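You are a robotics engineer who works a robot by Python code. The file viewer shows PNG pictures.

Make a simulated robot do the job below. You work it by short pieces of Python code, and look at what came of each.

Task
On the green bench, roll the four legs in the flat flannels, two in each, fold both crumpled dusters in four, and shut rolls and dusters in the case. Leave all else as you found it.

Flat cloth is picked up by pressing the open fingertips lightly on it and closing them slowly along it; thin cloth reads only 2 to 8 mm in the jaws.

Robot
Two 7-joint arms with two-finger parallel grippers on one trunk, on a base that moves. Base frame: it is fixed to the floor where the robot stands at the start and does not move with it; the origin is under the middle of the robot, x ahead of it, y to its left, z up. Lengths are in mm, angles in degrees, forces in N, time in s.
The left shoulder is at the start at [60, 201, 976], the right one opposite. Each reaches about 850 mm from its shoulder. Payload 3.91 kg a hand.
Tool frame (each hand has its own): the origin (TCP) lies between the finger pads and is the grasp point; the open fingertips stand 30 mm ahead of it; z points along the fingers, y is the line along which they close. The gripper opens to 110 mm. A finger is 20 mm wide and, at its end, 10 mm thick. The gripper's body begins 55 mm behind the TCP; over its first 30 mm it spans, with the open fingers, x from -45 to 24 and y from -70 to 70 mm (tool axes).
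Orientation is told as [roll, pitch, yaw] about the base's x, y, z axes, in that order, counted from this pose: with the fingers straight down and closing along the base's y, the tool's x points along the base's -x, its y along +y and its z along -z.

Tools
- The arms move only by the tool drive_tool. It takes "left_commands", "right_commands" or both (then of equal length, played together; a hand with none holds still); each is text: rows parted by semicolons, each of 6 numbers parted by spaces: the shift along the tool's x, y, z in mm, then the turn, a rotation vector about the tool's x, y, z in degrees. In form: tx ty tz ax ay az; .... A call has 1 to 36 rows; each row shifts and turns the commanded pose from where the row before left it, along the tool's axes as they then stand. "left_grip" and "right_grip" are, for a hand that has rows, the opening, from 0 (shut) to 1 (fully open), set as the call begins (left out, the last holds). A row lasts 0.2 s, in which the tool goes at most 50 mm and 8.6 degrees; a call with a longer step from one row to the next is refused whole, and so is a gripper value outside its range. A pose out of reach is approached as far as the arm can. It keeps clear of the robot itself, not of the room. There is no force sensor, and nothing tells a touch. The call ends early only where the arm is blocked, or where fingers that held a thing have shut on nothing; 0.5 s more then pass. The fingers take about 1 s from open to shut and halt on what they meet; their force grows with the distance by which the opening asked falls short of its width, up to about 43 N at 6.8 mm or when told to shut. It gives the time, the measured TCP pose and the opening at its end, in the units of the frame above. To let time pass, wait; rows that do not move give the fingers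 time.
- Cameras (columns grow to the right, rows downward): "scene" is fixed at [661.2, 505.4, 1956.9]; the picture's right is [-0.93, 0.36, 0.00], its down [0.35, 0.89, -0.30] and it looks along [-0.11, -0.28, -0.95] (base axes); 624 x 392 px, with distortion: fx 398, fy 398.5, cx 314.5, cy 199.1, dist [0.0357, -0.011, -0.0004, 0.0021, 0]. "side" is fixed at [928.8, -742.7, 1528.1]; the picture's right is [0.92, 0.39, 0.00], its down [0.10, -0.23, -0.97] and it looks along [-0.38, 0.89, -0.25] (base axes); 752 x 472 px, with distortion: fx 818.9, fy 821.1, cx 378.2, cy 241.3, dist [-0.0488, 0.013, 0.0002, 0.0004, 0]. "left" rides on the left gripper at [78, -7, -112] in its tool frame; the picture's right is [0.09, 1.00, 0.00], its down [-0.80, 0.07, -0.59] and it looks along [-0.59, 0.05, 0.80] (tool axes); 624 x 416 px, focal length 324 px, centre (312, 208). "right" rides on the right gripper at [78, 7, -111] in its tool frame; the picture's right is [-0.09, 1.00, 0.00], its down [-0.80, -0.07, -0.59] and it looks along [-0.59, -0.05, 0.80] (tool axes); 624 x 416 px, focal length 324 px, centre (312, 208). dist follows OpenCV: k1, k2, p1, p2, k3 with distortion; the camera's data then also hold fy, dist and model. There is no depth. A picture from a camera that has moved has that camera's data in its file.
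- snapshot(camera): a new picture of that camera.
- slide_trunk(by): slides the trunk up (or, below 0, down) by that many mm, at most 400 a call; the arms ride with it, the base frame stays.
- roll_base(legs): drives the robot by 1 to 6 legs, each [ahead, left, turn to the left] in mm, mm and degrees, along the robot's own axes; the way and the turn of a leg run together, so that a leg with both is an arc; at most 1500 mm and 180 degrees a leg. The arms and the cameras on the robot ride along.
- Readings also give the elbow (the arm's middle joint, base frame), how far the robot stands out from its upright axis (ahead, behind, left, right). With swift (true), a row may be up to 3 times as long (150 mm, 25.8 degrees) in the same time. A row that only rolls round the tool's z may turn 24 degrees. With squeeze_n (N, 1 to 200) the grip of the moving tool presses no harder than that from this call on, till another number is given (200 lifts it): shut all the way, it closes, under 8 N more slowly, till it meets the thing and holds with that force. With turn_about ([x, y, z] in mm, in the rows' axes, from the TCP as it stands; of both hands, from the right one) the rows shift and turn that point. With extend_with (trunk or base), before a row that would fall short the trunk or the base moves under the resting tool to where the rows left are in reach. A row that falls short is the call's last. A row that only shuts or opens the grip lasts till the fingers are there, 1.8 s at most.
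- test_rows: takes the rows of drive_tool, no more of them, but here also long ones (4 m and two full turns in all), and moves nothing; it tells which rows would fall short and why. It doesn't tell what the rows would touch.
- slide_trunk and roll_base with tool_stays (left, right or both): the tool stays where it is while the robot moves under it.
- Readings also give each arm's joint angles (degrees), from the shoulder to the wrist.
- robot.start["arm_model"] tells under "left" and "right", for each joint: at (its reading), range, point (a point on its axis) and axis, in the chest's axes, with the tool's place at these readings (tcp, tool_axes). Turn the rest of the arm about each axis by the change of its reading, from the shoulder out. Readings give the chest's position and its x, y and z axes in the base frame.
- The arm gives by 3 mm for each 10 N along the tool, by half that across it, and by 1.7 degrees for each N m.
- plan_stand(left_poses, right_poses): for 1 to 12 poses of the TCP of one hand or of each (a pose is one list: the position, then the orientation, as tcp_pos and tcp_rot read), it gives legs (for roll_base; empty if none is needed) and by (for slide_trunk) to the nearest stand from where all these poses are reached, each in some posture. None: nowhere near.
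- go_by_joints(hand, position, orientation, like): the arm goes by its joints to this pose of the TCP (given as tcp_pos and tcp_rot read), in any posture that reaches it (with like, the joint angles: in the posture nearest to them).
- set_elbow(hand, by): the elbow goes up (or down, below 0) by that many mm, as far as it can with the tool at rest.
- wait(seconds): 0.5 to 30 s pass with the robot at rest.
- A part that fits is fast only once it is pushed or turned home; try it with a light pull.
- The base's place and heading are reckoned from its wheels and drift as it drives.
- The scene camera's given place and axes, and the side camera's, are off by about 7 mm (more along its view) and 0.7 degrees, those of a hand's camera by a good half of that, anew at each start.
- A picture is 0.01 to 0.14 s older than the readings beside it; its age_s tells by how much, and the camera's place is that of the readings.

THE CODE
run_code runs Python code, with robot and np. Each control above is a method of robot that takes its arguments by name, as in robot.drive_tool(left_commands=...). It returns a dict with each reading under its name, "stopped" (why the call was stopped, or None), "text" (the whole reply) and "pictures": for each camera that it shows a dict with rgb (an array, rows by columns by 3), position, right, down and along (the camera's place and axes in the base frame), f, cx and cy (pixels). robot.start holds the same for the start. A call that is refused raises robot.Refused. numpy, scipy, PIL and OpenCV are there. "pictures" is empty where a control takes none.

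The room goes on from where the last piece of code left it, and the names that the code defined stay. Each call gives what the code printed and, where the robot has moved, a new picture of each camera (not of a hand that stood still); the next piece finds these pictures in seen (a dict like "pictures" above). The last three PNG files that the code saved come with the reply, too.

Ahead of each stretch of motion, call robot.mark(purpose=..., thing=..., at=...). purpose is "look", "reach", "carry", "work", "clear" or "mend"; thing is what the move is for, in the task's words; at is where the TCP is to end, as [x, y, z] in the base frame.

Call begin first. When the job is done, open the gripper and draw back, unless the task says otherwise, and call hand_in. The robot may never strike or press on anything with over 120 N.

Request:
begin()

```text
The code runs in /workdir/runs/start0.
time_s: 0.0
left_tcp_pos: [343.0, 383.5, 1192.1]
left_tcp_rot: [0.0, -0.1, 0.2]
left_grip_width: 110.1
left_joint angles: [8.2, -1.0, 3.0, 68.3, -21.2, 109.3, -12.7]
left_elbow: [54.0, 317.0, 1294.0]
right_tcp_pos: [308.6, 13.3, 1226.9]
right_tcp_rot: [0.1, 0.0, 0.0]
right_grip_width: 110.1
right_joint angles: [-50.1, 21.8, 8.3, 60.8, -14.8, 114.1, 54.2]
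right_elbow: [140.0, -219.0, 1304.0]
trunk travel left (down, up): [-420.0, 170.0]
robot x, y, heading: [3.1, 0.1, -0.1]
stands out: [390.0, 290.0, 450.0, 300.0]
chest position: [1.1, 0.8, 976.3]
chest axes: [[1.0, 0.0, -0.0011], [0.0, 1.0, -0.0008], [0.0011, 0.0008, 1.0]]
at 0 s; pictures: scene, right, left, side
```

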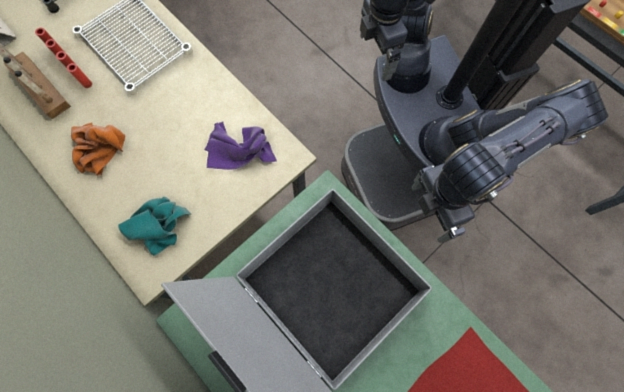

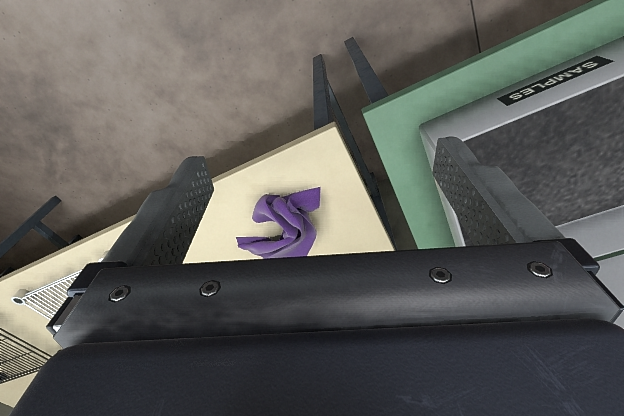

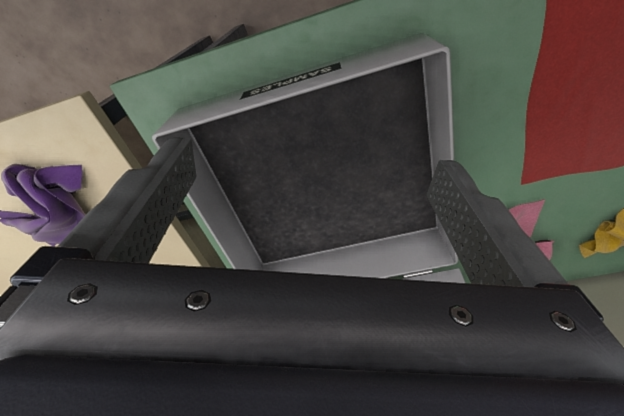

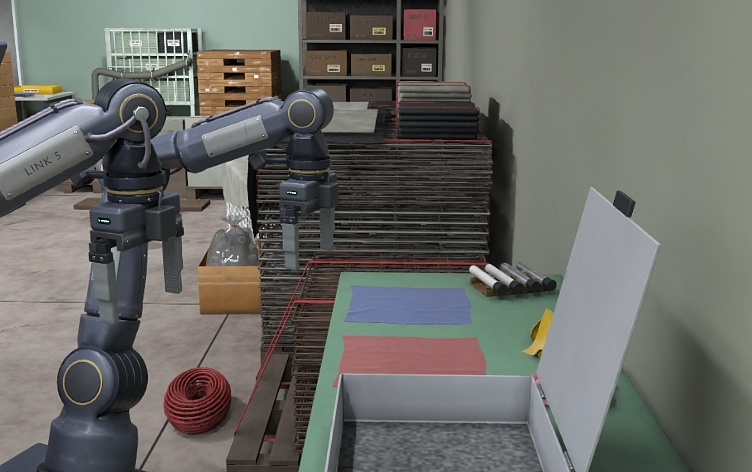

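```python
from PIL import Image
import os, json
print(os.getcwd())
print(robot.start.keys())
for k,v in robot.start['pictures'].items():
    print(k,{a:(b if a!='rgb' else b.shape) for a,b in v.items()})
print(robot.start['text'])
print(robot.start['arm_model'])
def up(img,name,s=2,box=None):
    im=Image.fromarray(img)
    if box: im=im.crop(box)
    im=im.resize((int(im.width*s),int(im.height*s)),Image.LANCZOS); im.save(name)
P=robot.start['pictures']
up(P['side']['rgb'],'a.png',4,(320,170,752,472))
up(P['scene']['rgb'],'b.png',2.5)
up(P['left']['rgb'],'c.png',2.5)
```

```text
/workdir/runs/start0
dict_keys(['stopped', 'text', 'time_s', 'left_tcp_pos', 'left_tcp_rot', 'left_grip_width', 'left_joint angles', 'left_elbow', 'right_tcp_pos', 'right_tcp_rot', 'right_grip_width', 'right_joint angles', 'right_elbow', 'trunk travel left (down, up)', 'robot x, y, heading', 'stands out', 'chest position', 'chest axes', 'pictures', 'arm_model'])
scene {'position': array([ 661.2,  505.4, 1956.9]), 'right': array([-0.9312,  0.3645,  0.    ]), 'down': array([ 0.3474,  0.8876, -0.3026]), 'along': array([-0.1103, -0.2817, -0.9531]), 'f': 398.0, 'cx': 314.5, 'cy': 199.1, 'fy': 398.5, 'dist': array([ 0.0357, -0.011 , -0.0004,  0.0021,  0.    ]), 'model': 'radial', 'age_s': 0.089, 'rgb': (392, 624, 3)}
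right {'position': array([ 230.3,   20.4, 1338.3]), 'right': array([8.790e-02, 9.961e-01, 9.000e-04]), 'down': array([ 0.8014, -0.0712,  0.594 ]), 'along': array([ 0.5917, -0.0515, -0.8045]), 'f': 324.5, 'cx': 312.0, 'cy': 208.0, 'age_s': 0.021, 'rgb': (416, 624, 3)}
left {'position': array([ 265.4,  375.2, 1303.5]), 'right': array([-9.200e-02,  9.958e-01, -2.000e-04]), 'down': array([0.8001, 0.074 , 0.5954]), 'along': array([ 0.5929,  0.0547, -0.8035]), 'f': 324.5, 'cx': 312.0, 'cy': 208.0, 'age_s': 0.028, 'rgb': (416, 624, 3)}
side {'position': array([ 928.8, -742.7, 1528.1]), 'right': array([0.9203, 0.3912, 0.    ]), 'down': array([ 0.0991, -0.2331, -0.9674]), 'along': array([-0.3784,  0.8903, -0.2532]), 'f': 818.9, 'cx': 378.2, 'cy': 241.3, 'fy': 821.1, 'dist': array([-0.0488,  0.013 ,  0.0002,  0.0004,  0.    ]), 'model': 'radial', 'age_s': 0.059, 'rgb': (472, 752, 3)}
time_s: 0.0
left_tcp_pos: [343.0, 383.5, 1192.1]
left_tcp_rot: [0.0, -0.1, 0.2]
left_grip_width: 110.1
left_joint angles: [8.2, -1.0, 3.0, 68.3, -21.2, 109.3, -12.7]
left_elbow: [54.0, 317.0, 1294.0]
right_tcp_pos: [308.6, 13.3, 1226.9]
right_tcp_rot: [0.1, 0.0, 0.0]
right_grip_width: 110.1
right_joint angles: [-50.1, 21.8, 8.3, 60.8, -14.8, 114.1, 54.2]
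right_elbow: [140.0, -219.0, 1304.0]
trunk travel left (down, up): [-420.0, 170.0]
robot x, y, heading: [3.1, 0.1, -0.1]
stands out: [390.0, 290.0, 450.0, 300.0]
chest position: [1.1, 0.8, 976.3]
chest axes: [[1.0, 0.0, -0.0011], [0.0, 1.0, -0.0008], [0.0011, 0.0008, 1.0]]
{'left': {'at': [8.23, -0.96, 2.99, 68.35, -21.2, 109.25, -12.68], 'range': [[-129.0, 129.0], [-84.0, 118.0], [-147.0, 147.0], [2.0, 152.0], [-164.0, 164.0], [-115.0, 115.0], [-172.0, 172.0]], 'point': [[59.1, 145.5, -150.8], [58.9, 200.6, 0.5], [57.2, 235.1, 95.8], [53.0, 315.5, 318.3], [144.7, 336.5, 351.6], [339.7, 381.1, 422.4], [340.0, 381.2, 352.4]], 'axis': [[-0.001, 0.3421, 0.9397], [-0.1428, 0.93, -0.3388], [0.0177, -0.3398, -0.9403], [-0.091, 0.936, -0.34], [-0.919, -0.2104, -0.3336], [-0.2236, 0.9747, 0.0009], [-0.0038, -0.0018, 1.0]], 'slides': [False, False, False, False, False, False, False], 'tcp': [340.5, 381.5, 217.4], 'tool_axes': [[-1.0, -0.0041, -0.0038], [-0.0041, 1.0, 0.0018], [0.0038, 0.0018, -1.0]]}, 'right': {'at': [-50.09, 21.77, 8.3, 60.82, -14.77, 114.12, 54.15], 'range': [[-129.0, 129.0], [-84.0, 118.0], [-147.0, 147.0], [2.0, 152.0], [-164.0, 164.0], [-115.0, 115.0], [-172.0, 172.0]], 'point': [[59.1, -146.9, -151.0], [58.9, -202.2, 0.1], [83.0, -207.5, 98.5], [139.0, -219.8, 328.0], [192.3, -146.0, 369.2], [305.5, 10.7, 456.5], [305.6, 10.9, 386.5]], 'axis': [[0.001, 0.3437, -0.9391], [-0.7673, 0.6025, 0.2197], [0.2369, -0.052, 0.9702], [-0.8453, 0.4812, 0.2322], [0.5336, 0.7387, 0.4118], [-0.8106, 0.5856, -0.0001], [0.0021, 0.0027, -1.0]], 'slides': [False, False, False, False, False, False, False], 'tcp': [305.9, 11.2, 251.5], 'tool_axes': [[-1.0, -0.0001, -0.0021], [-0.0001, 1.0, 0.0027], [0.0021, 0.0027, -1.0]]}}
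at 0 s; pictures: a.png, b.png, c.png
```

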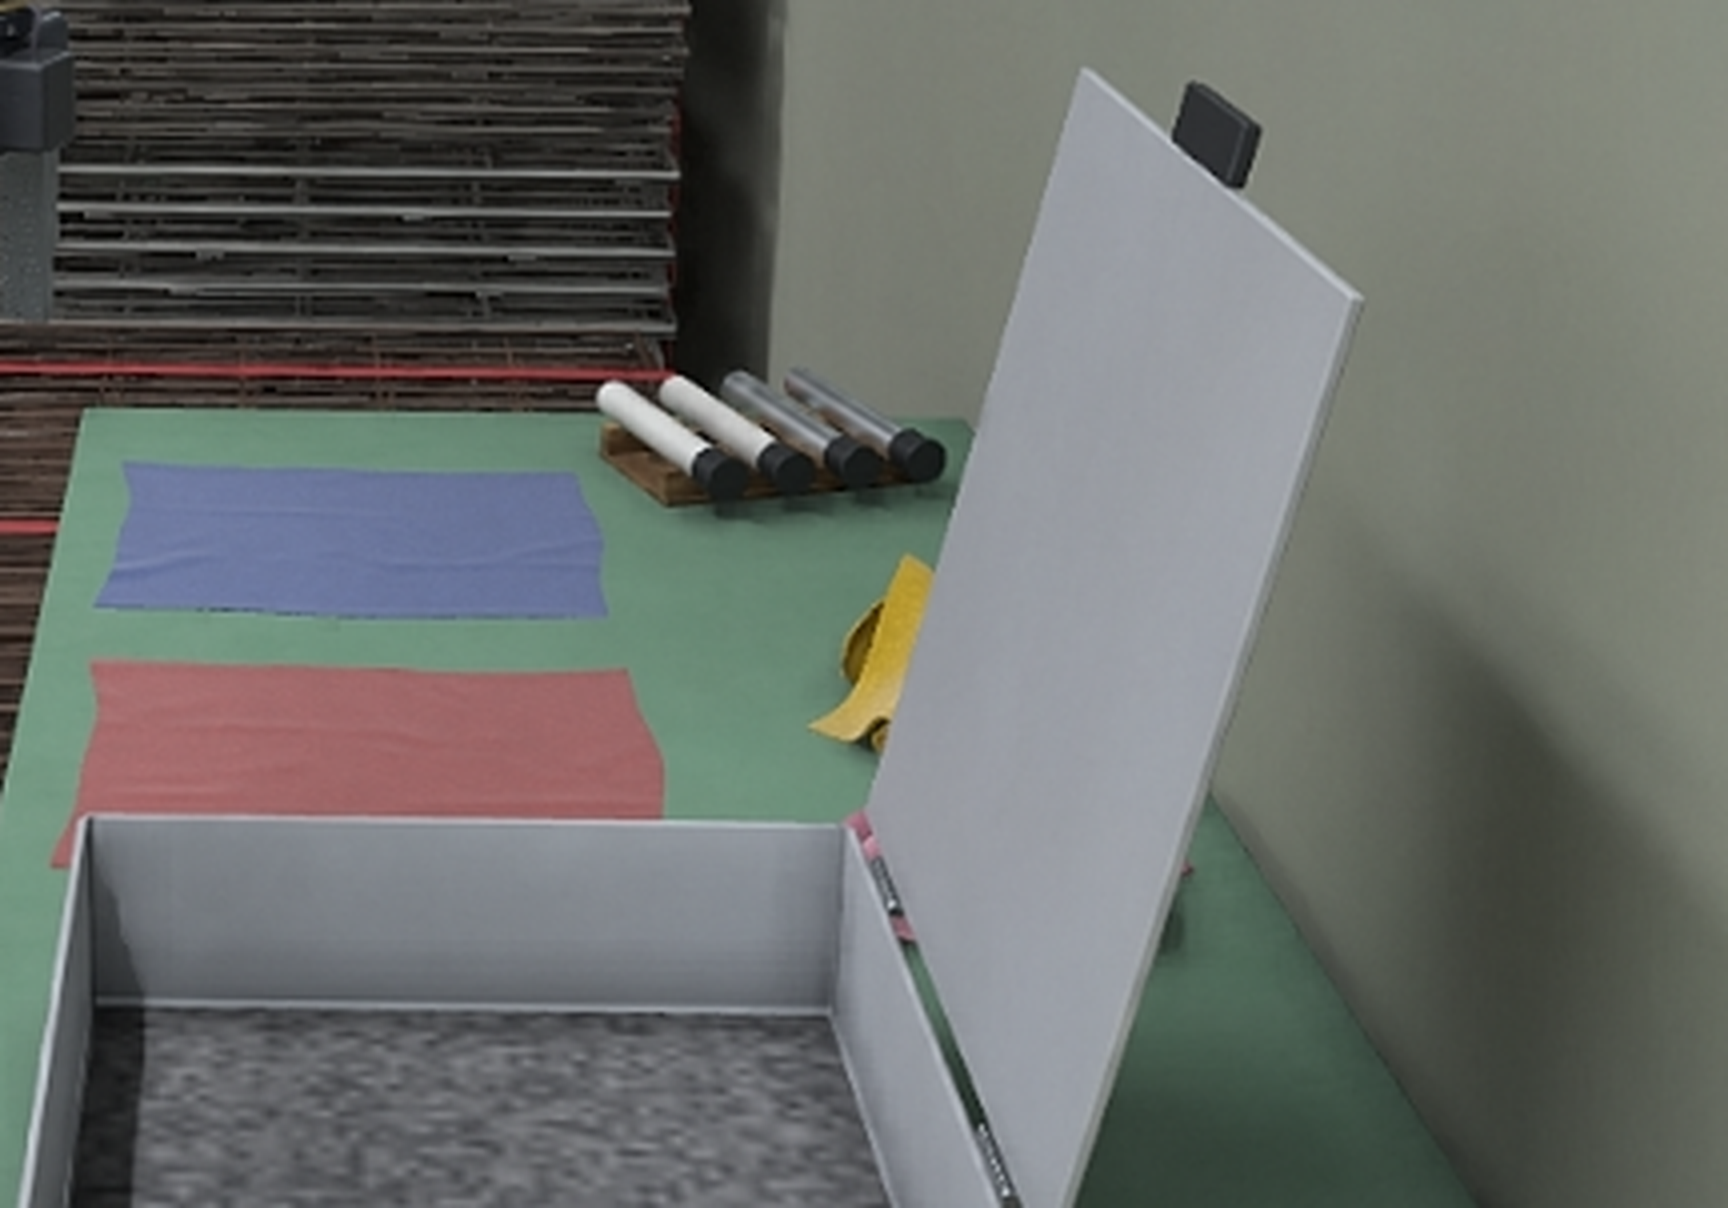

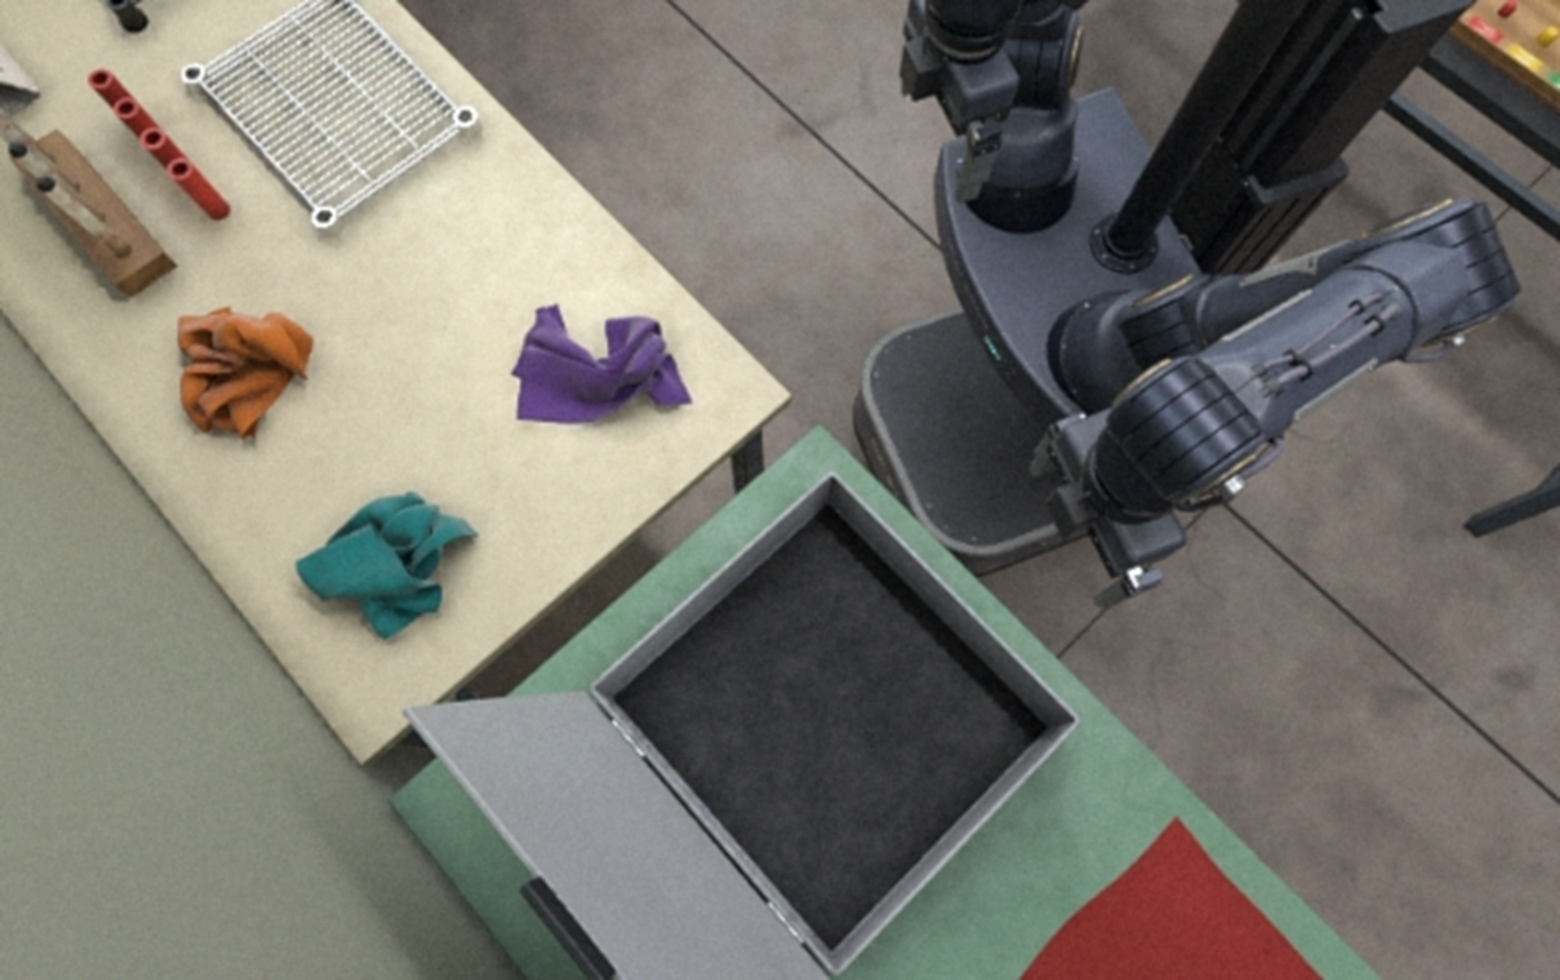

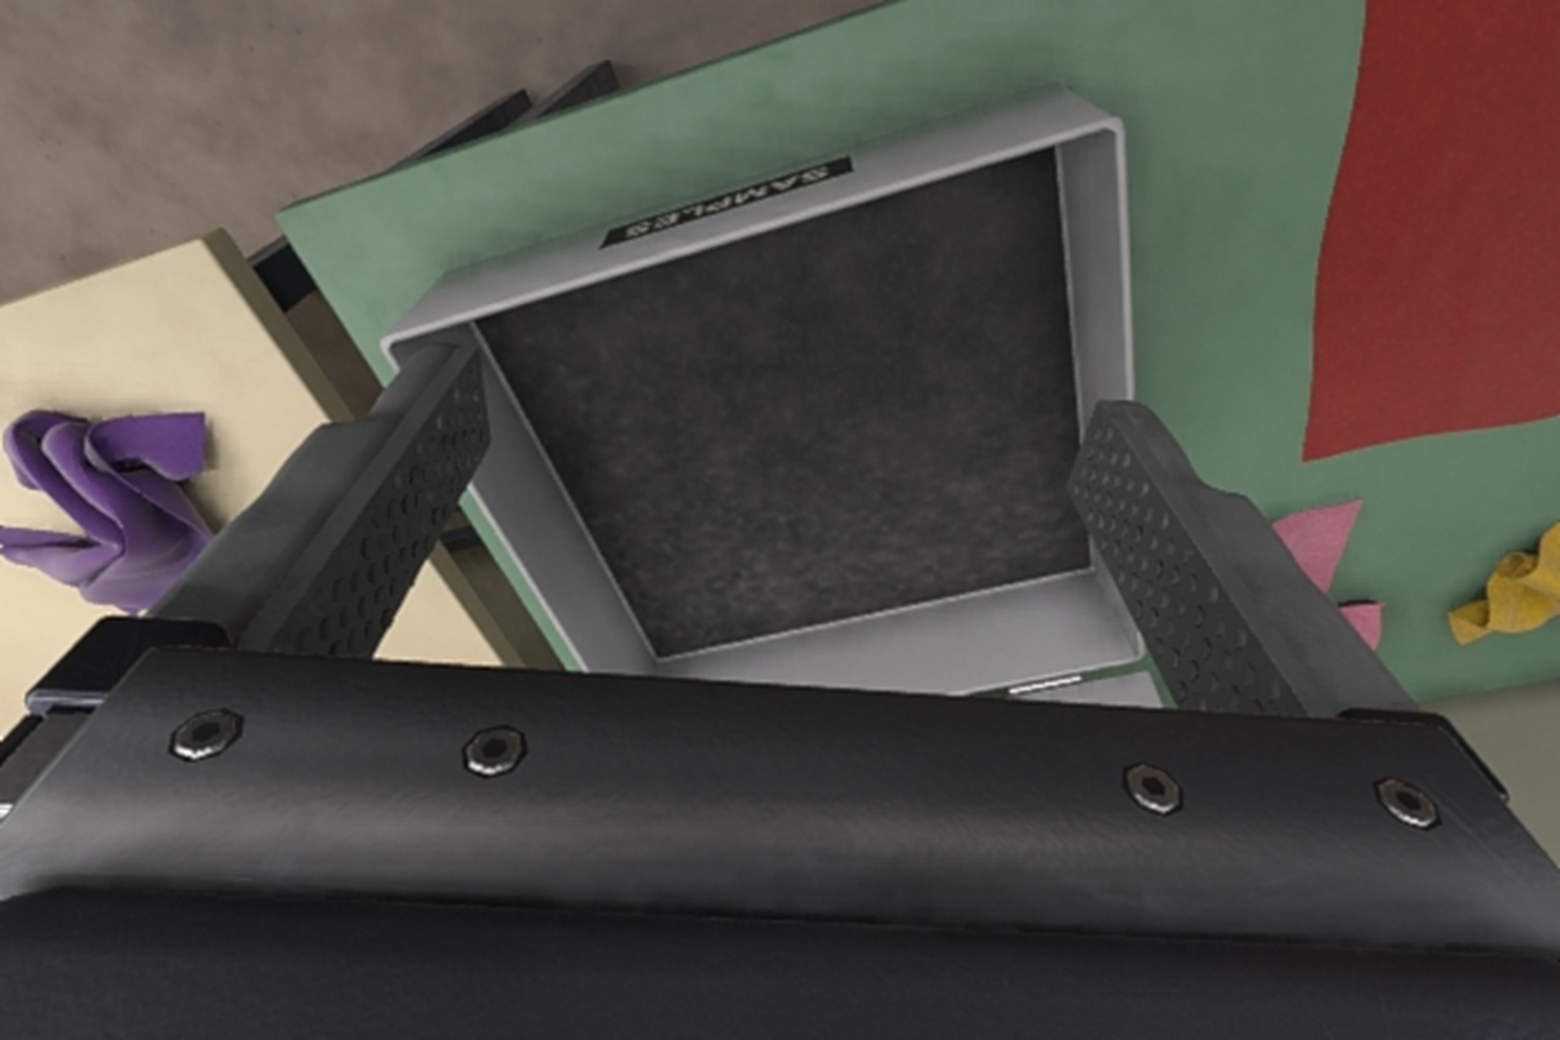

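```python
import cv2
from scipy.spatial.transform import Rotation as Rot
def ray(cam,u,v):
    fx=cam['f']; fy=cam.get('fy',fx)
    K=np.array([[fx,0,cam['cx']],[0,fy,cam['cy']],[0,0,1.]])
    d=np.array(cam.get('dist',[0,0,0,0,0]),float)
    p=cv2.undistortPoints(np.array([[[u,v]]],float),K,d)[0,0]
    r=p[0]*np.array(cam['right'])+p[1]*np.array(cam['down'])+np.array(cam['along'])
    return np.array(cam['position'],float),r/np.linalg.norm(r)
def onz(cam,u,v,z):
    o,r=ray(cam,u,v); t=(z-o[2])/r[2]; return o+t*r
def proj(cam,p):
    p=np.atleast_2d(np.array(p,float))-np.array(cam['position'])
    q=np.stack([p@np.array(cam['right']),p@np.array(cam['down']),p@np.array(cam['along'])],1)
    fx=cam['f']; fy=cam.get('fy',fx)
    K=np.array([[fx,0,cam['cx']],[0,fy,cam['cy']],[0,0,1.]])
    d=np.array(cam.get('dist',[0,0,0,0,0]),float)
    return cv2.projectPoints(q,np.zeros(3),np.zeros(3),K,d)[0][:,0]
def tri(obs):
    A=np.zeros((3,3));b=np.zeros(3);rs=[]
    for cam,u,v in obs:
        o,r=ray(cam,u,v);M=np.eye(3)-np.outer(r,r);A+=M;b+=M@o;rs.append((o,r,M))
    p=np.linalg.solve(A,b)
    return p,[round(float(np.linalg.norm(M@(p-o))),1) for o,r,M in rs]
np.set_printoptions(precision=1,suppress=True,linewidth=160)
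P0=P
sc,sd,L,R=P['scene'],P['side'],P['left'],P['right']
S=lambda u,v:(sd,320+u/4-.375,170+v/4-.375)
C=lambda u,v:(sc,u/2.5-.3,v/2.5-.3)
LL=lambda u,v:(L,u/2.5-.3,v/2.5-.3)
print('bench near right corner',tri([C(819,426),LL(277,213),(R,363,112)]))
print('case near right top',tri([C(833,476),LL(383,343),(R,419,125)]))
print('case near left top',tri([C(1078,719),LL(1122,119),S(82,817)]))
print('case far left top',tri([C(835,972),LL(1143,657),S(850,823)]))
print('red near right',tri([C(1177,817),S(52,865)]))
print('lid right top',tri([C(405,711),S(1360,298)]))
print('beige corner',tri([C(791,397),LL(204,238),(R,335,122)]))
```

```text
bench near right corner (array([443.5,  84.6, 784.8]), [9.2, 7.9, 8.7])
case near right top (array([466.8, 169.8, 854. ]), [7.2, 20.1, 24.0])
case near left top (array([327.3, 527.4, 903.4]), [18.6, 8.0, 14.4])
case far left top (array([655.2, 657. , 907.2]), [15.5, 7.2, 11.5])
red near right (array([250. , 654.7, 810.5]), [16.3, 16.3])
lid right top (array([ 872.6,  345.1, 1258.1]), [7.9, 7.9])
beige corner (array([461.4,  34.5, 782.9]), [9.6, 7.8, 11.2])
at 0 s; pictures: none, as the robot has not moved
```

```python
for z in (780,800):
    print('z',z)
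    for n,o in dict(b_farleft_near=S(84,408),b_farleft_far=S(966,420),b_edge=S(0,795),b_back1=S(1215,795),b_back2=S(1478,1208),
      blue1=S(123,462),blue2=S(576,473),blue3=S(608,616),blue4=S(95,605),red1=S(91,661),red2=S(628,670),red4=S(52,865),
      rack1=S(600,455),rack2=S(665,506),yel=S(810,726),yel2=S(905,556),
      c_b1=C(819,426),c_b2=C(391,797),c_b3=C(1368,980),c_red=C(1177,817),
      l_b1=LL(277,213),l_b2=LL(900,0),l_red=LL(1303,461),l_red2=LL(1366,0),l_pink=LL(1362,499),l_yel=LL(1460,643),l_back=LL(1430,703),l_case1=LL(447,272),l_case2=LL(1059,84)).items():
        print(n,onz(*o,z))
```

```text
z 780
b_farleft_near [-150.8 1493.7  780. ]
b_farleft_far [ 498.3 1733.7  780. ]
b_edge [132.7 790.4 780. ]
b_back1 [ 769.3 1058.2  780. ]
b_back2 [932.4 639.6 780. ]
blue1 [ -63.6 1379.   780. ]
blue2 [ 256.9 1486.   780. ]
blue3 [ 366.3 1204.1  780. ]
blue4 [  49.3 1092.1  780. ]
red1 [ 90.4 999.5 780. ]
red2 [ 405.7 1116.4  780. ]
red4 [201.1 717.8 780. ]
rack1 [ 260.5 1535.3  780. ]
rack2 [ 338.8 1437.2  780. ]
yel [ 532.1 1070.5  780. ]
yel2 [ 520.8 1396.7  780. ]
c_b1 [452.   82.5 780. ]
c_b2 [1069.6  323.   780. ]
c_b3 [148.  879.2 780. ]
c_red [255.8 663.3 780. ]
l_b1 [441.6  74.2 780. ]
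l_b2 [294.4 443.  780. ]
l_red [558.7 801.6 780. ]
l_red2 [271.1 695.5 780. ]
l_pink [588.3 864.6 780. ]
l_yel [ 732.1 1034.8  780. ]
l_back [ 811.7 1053.7  780. ]
l_case1 [470.  174.7 780. ]
l_case2 [326.2 541.2 780. ]
z 800
b_farleft_near [-122.  1433.9  800. ]
b_farleft_far [ 509.8 1667.5  800. ]
b_edge [154.  749.5 800. ]
b_back1 [ 773.5 1010.1  800. ]
b_back2 [932.3 602.7 800. ]
blue1 [ -37.1 1322.3  800. ]
blue2 [ 274.9 1426.5  800. ]
blue3 [ 381.4 1152.1  800. ]
blue4 [  72.8 1043.   800. ]
red1 [112.8 952.9 800. ]
red2 [ 419.7 1066.7  800. ]
red4 [220.6 678.7 800. ]
rack1 [ 278.3 1474.4  800. ]
rack2 [ 354.6 1379.   800. ]
yel [ 542.7 1022.   800. ]
yel2 [ 531.7 1339.5  800. ]
c_b1 [455.6  89.7 800. ]
c_b2 [1062.6  326.1  800. ]
c_b3 [156.8 872.8 800. ]
c_red [262.7 660.6 800. ]
l_b1 [434.9  85.7 800. ]
l_b2 [293.3 440.4 800. ]
l_red [547.5 785.3 800. ]
l_red2 [270.9 683.3 800. ]
l_pink [576.  845.9 800. ]
l_yel [ 714.2 1009.6  800. ]
l_back [ 790.8 1027.8  800. ]
l_case1 [462.2 182.3 800. ]
l_case2 [323.9 534.8 800. ]
at 0 s; pictures: none, as the robot has not moved
```

```python
h=np.radians(21.8); eu=np.array([np.cos(h),np.sin(h),0]); ev=np.array([-np.sin(h),np.cos(h),0]); ez=np.array([0,0,1.])
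Bm=np.stack([eu,ev,ez],1)
toB=lambda p:np.array(p,float)@Bm
toW=lambda p:np.array(p,float)@Bm.T
for n,(u,v,z) in dict(coil=(197,433,0),coilR=(230,410,0),box=(200,313,0),box2=(260,315,0),pal1=(227,471,100),pal2=(270,353,100),rackb=(262,365,0)).items():
    print(n,toB(onz(sd,u,v,z)))
for n,(u,v) in dict(basefront1=(855,410),basefront2=(870,350),basef3=(930,545),bf4=(975,570),bf5=(1080,535)).items():
    print(n,[onz(*C(u,v),z) for z in (200,300)])
for n,(u,v) in dict(ch1=(938,170),ch2=(950,280),ch3=(990,360),ch4=(1050,420)).items():
    print(n,[onz(*C(u,v),z) for z in (800,)])
print('table leg behind',toB(onz(*C(1470,527),0)))
up(R['rgb'],'a.png',2.5)
up(sd['rgb'],'b.png',3,(0,60,400,472))
```

```text
coil [-183. 1839.    0.]
coilR [ -92.7 2040.9    0. ]
box [-491.7 3217.8    0. ]
box2 [-153.6 3194.1    0. ]
pal1 [  29.7 1390.5  100. ]
pal2 [  21.6 2414.2  100. ]
rackb [ -33.8 2509.3    0. ]
basefront1 [array([ 272.9, -131.2,  200. ]), array([295. , -94.9, 300. ])]
basefront2 [array([ 197.8, -236.5,  200. ]), array([ 224.2, -194.3,  300. ])]
basef3 [array([247.6, 163.9, 200. ]), array([271.1, 183.3, 300. ])]
bf4 [array([191. , 236.1, 200. ]), array([217.7, 251.4, 300. ])]
bf5 [array([-13.9, 245.8, 200. ]), array([ 24.5, 260.6, 300. ])]
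ch1 [array([ 167.3, -196.2,  800. ])]
ch2 [array([220.2, -37.5, 800. ])]
ch3 [array([219.7,  85.6, 800. ])]
ch4 [array([184.9, 187.4, 800. ])]
table leg behind [-582.5  753.6    0. ]
at 0 s; pictures: a.png, b.png
```

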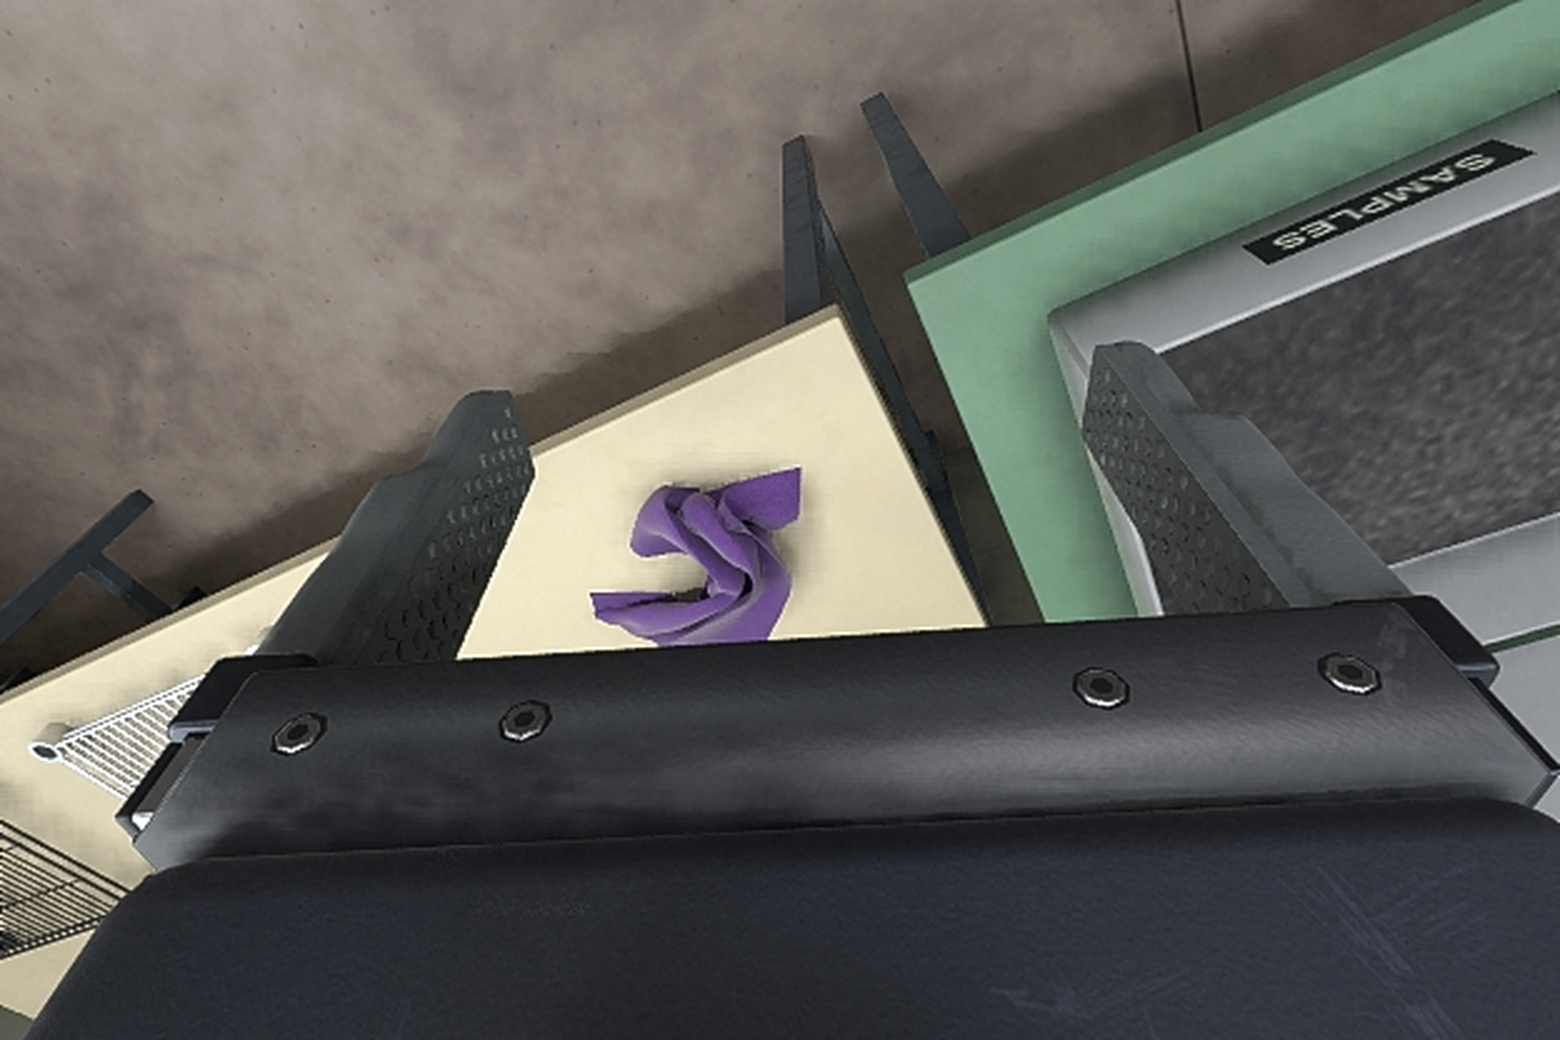

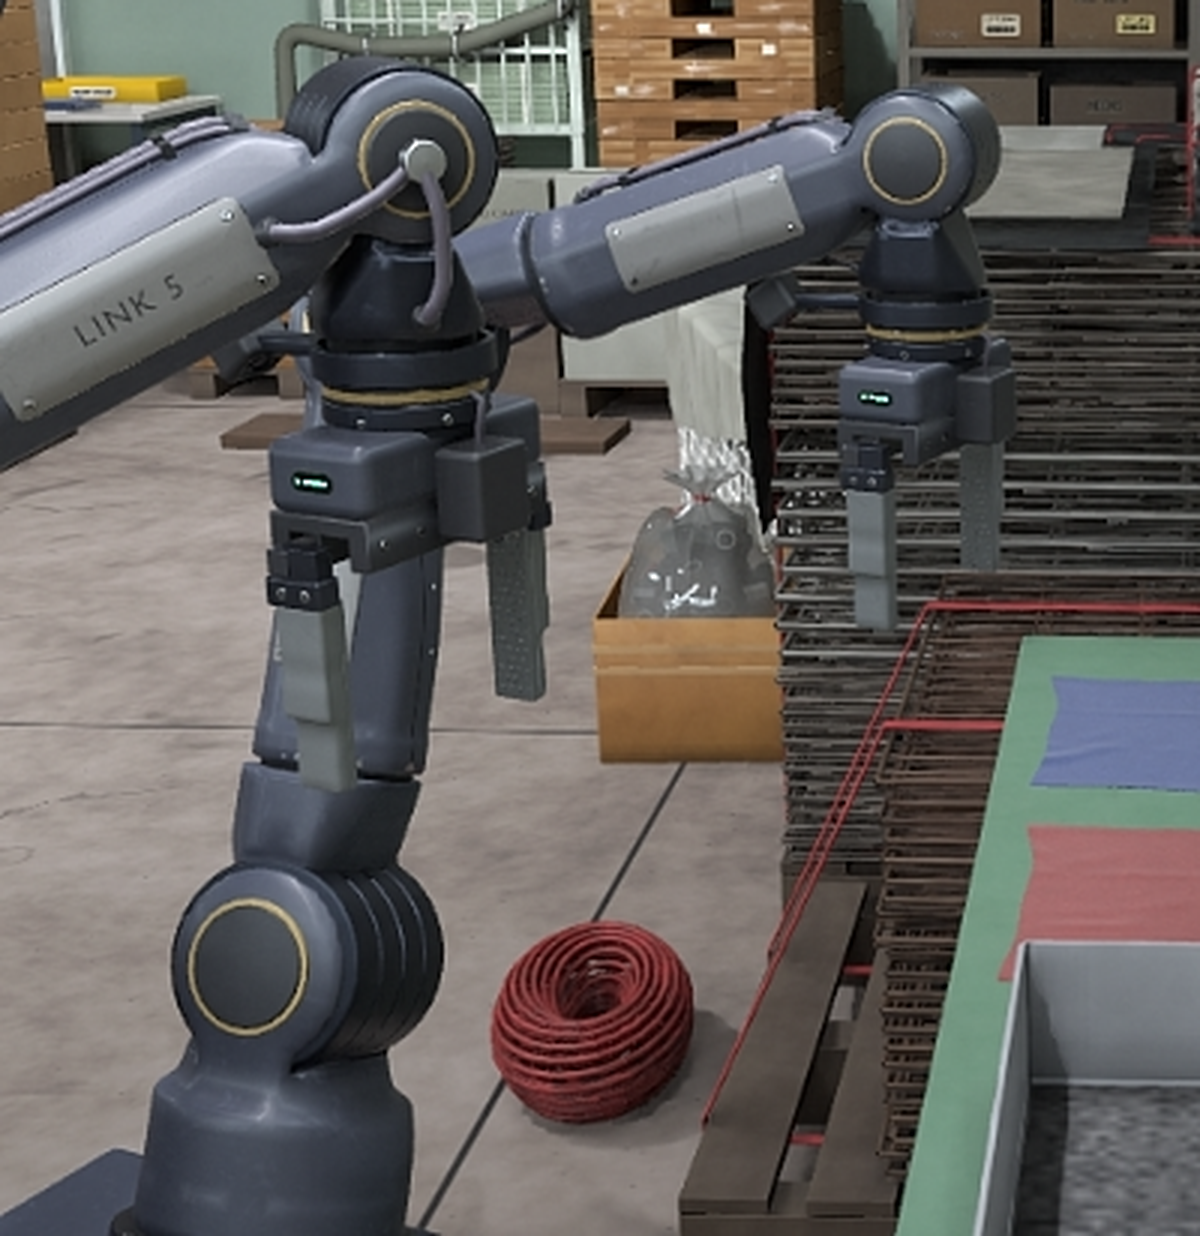

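```python
state={'r':robot.start}
def upd(r):
    state['r']=r
    return r
def base_leg(u,v,hd=21.8):
    x,y,th=state['r']['robot x, y, heading']
    d=toW([u,v,0])[:2]-np.array([x,y]); t=np.radians(th)
    d=np.array([[np.cos(t),np.sin(t)],[-np.sin(t),np.cos(t)]])@d
    a=np.radians(hd-th)
    if abs(a)>1e-3:
        M=np.array([[np.sin(a),-(1-np.cos(a))],[1-np.cos(a),np.sin(a)]])/a
        d=np.linalg.solve(M,d)
    return [float(d[0]),float(d[1]),float(hd-th)]
leg=base_leg(170,980); print(leg)
robot.mark(purpose='reach',thing='legs',at=[float(x) for x in toW([170+340,980+383,1192])])
r=upd(robot.roll_base(legs=[leg]))
print(r['text']); print(toB([*r['robot x, y, heading'][:2],0]))
```

```text
[-22.4481889348198, 1001.0171434502472, 21.900000000000002]
time_s: 5.2
left_tcp_pos: [-6.6, 1425.7, 1192.6]
left_tcp_rot: [0.0, 0.0, 20.8]
left_grip_width: 110.1
left_joint angles: [8.2, -1.0, 3.0, 68.3, -21.2, 109.4, -12.6]
left_elbow: [-253.0, 1263.0, 1294.0]
right_tcp_pos: [91.7, 1067.0, 1226.9]
right_tcp_rot: [0.1, 0.1, 20.6]
right_grip_width: 110.1
right_joint angles: [-50.0, 21.7, 8.3, 60.9, -14.8, 114.2, 54.1]
right_elbow: [15.0, 792.0, 1304.0]
trunk travel left (down, up): [-420.0, 170.0]
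robot x, y, heading: [-190.0, 942.1, 20.8]
stands out: [390.0, 290.0, 450.0, 300.0]
chest position: [-192.1, 947.9, 976.3]
chest axes: [[0.936, 0.3519, -0.0011], [-0.3519, 0.936, -0.0003], [0.0009, 0.0007, 1.0]]
[173.5 945.3   0. ]
at 5 s; pictures: scene, right, left, side
```

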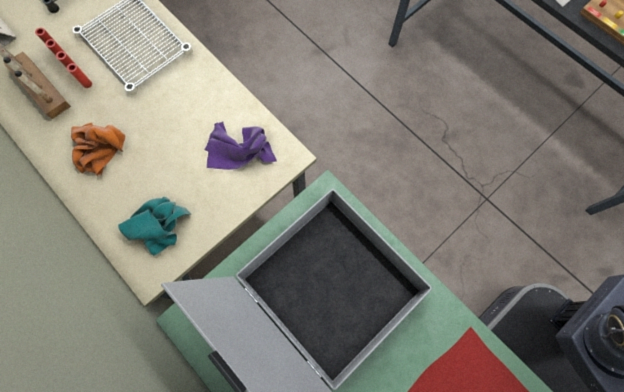

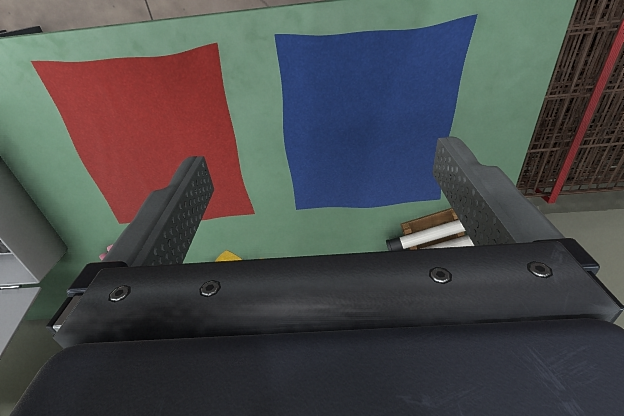

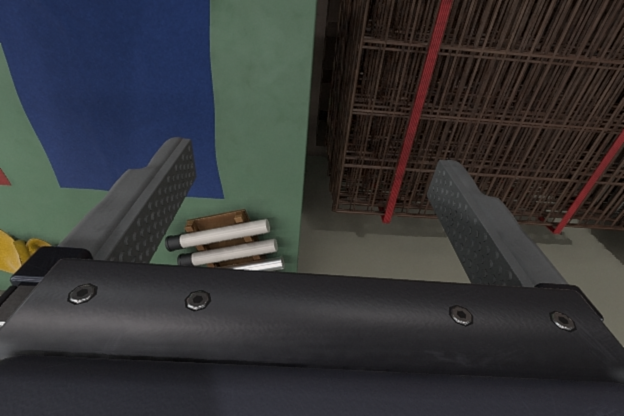

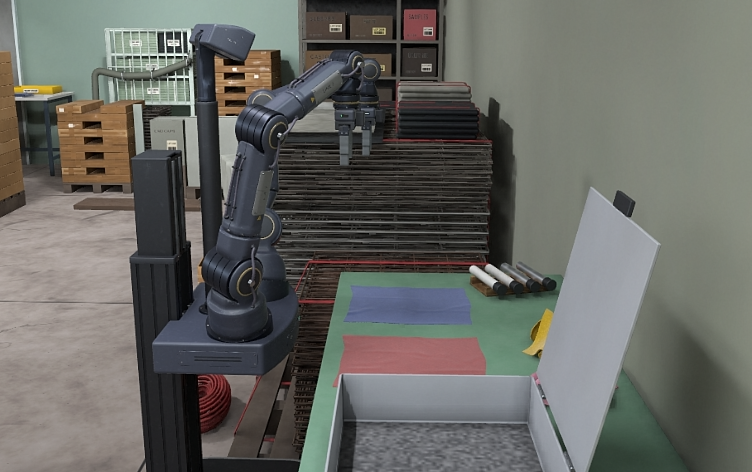

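```python
P1=dict(seen)
up(P1['right']['rgb'],'a.png',3,(0,0,624,280))
up(P1['left']['rgb'],'b.png',4,(0,0,380,290))
up(P1['side']['rgb'],'c.png',6,(320,240,600,400))
for k in ('left','right'): print(k,toB(P1[k]['position']))
```

```text
left [ 445.2 1319.5 1304.1]
right [ 403.5  965.5 1338.4]
at 5 s; pictures: a.png, b.png, c.png
```

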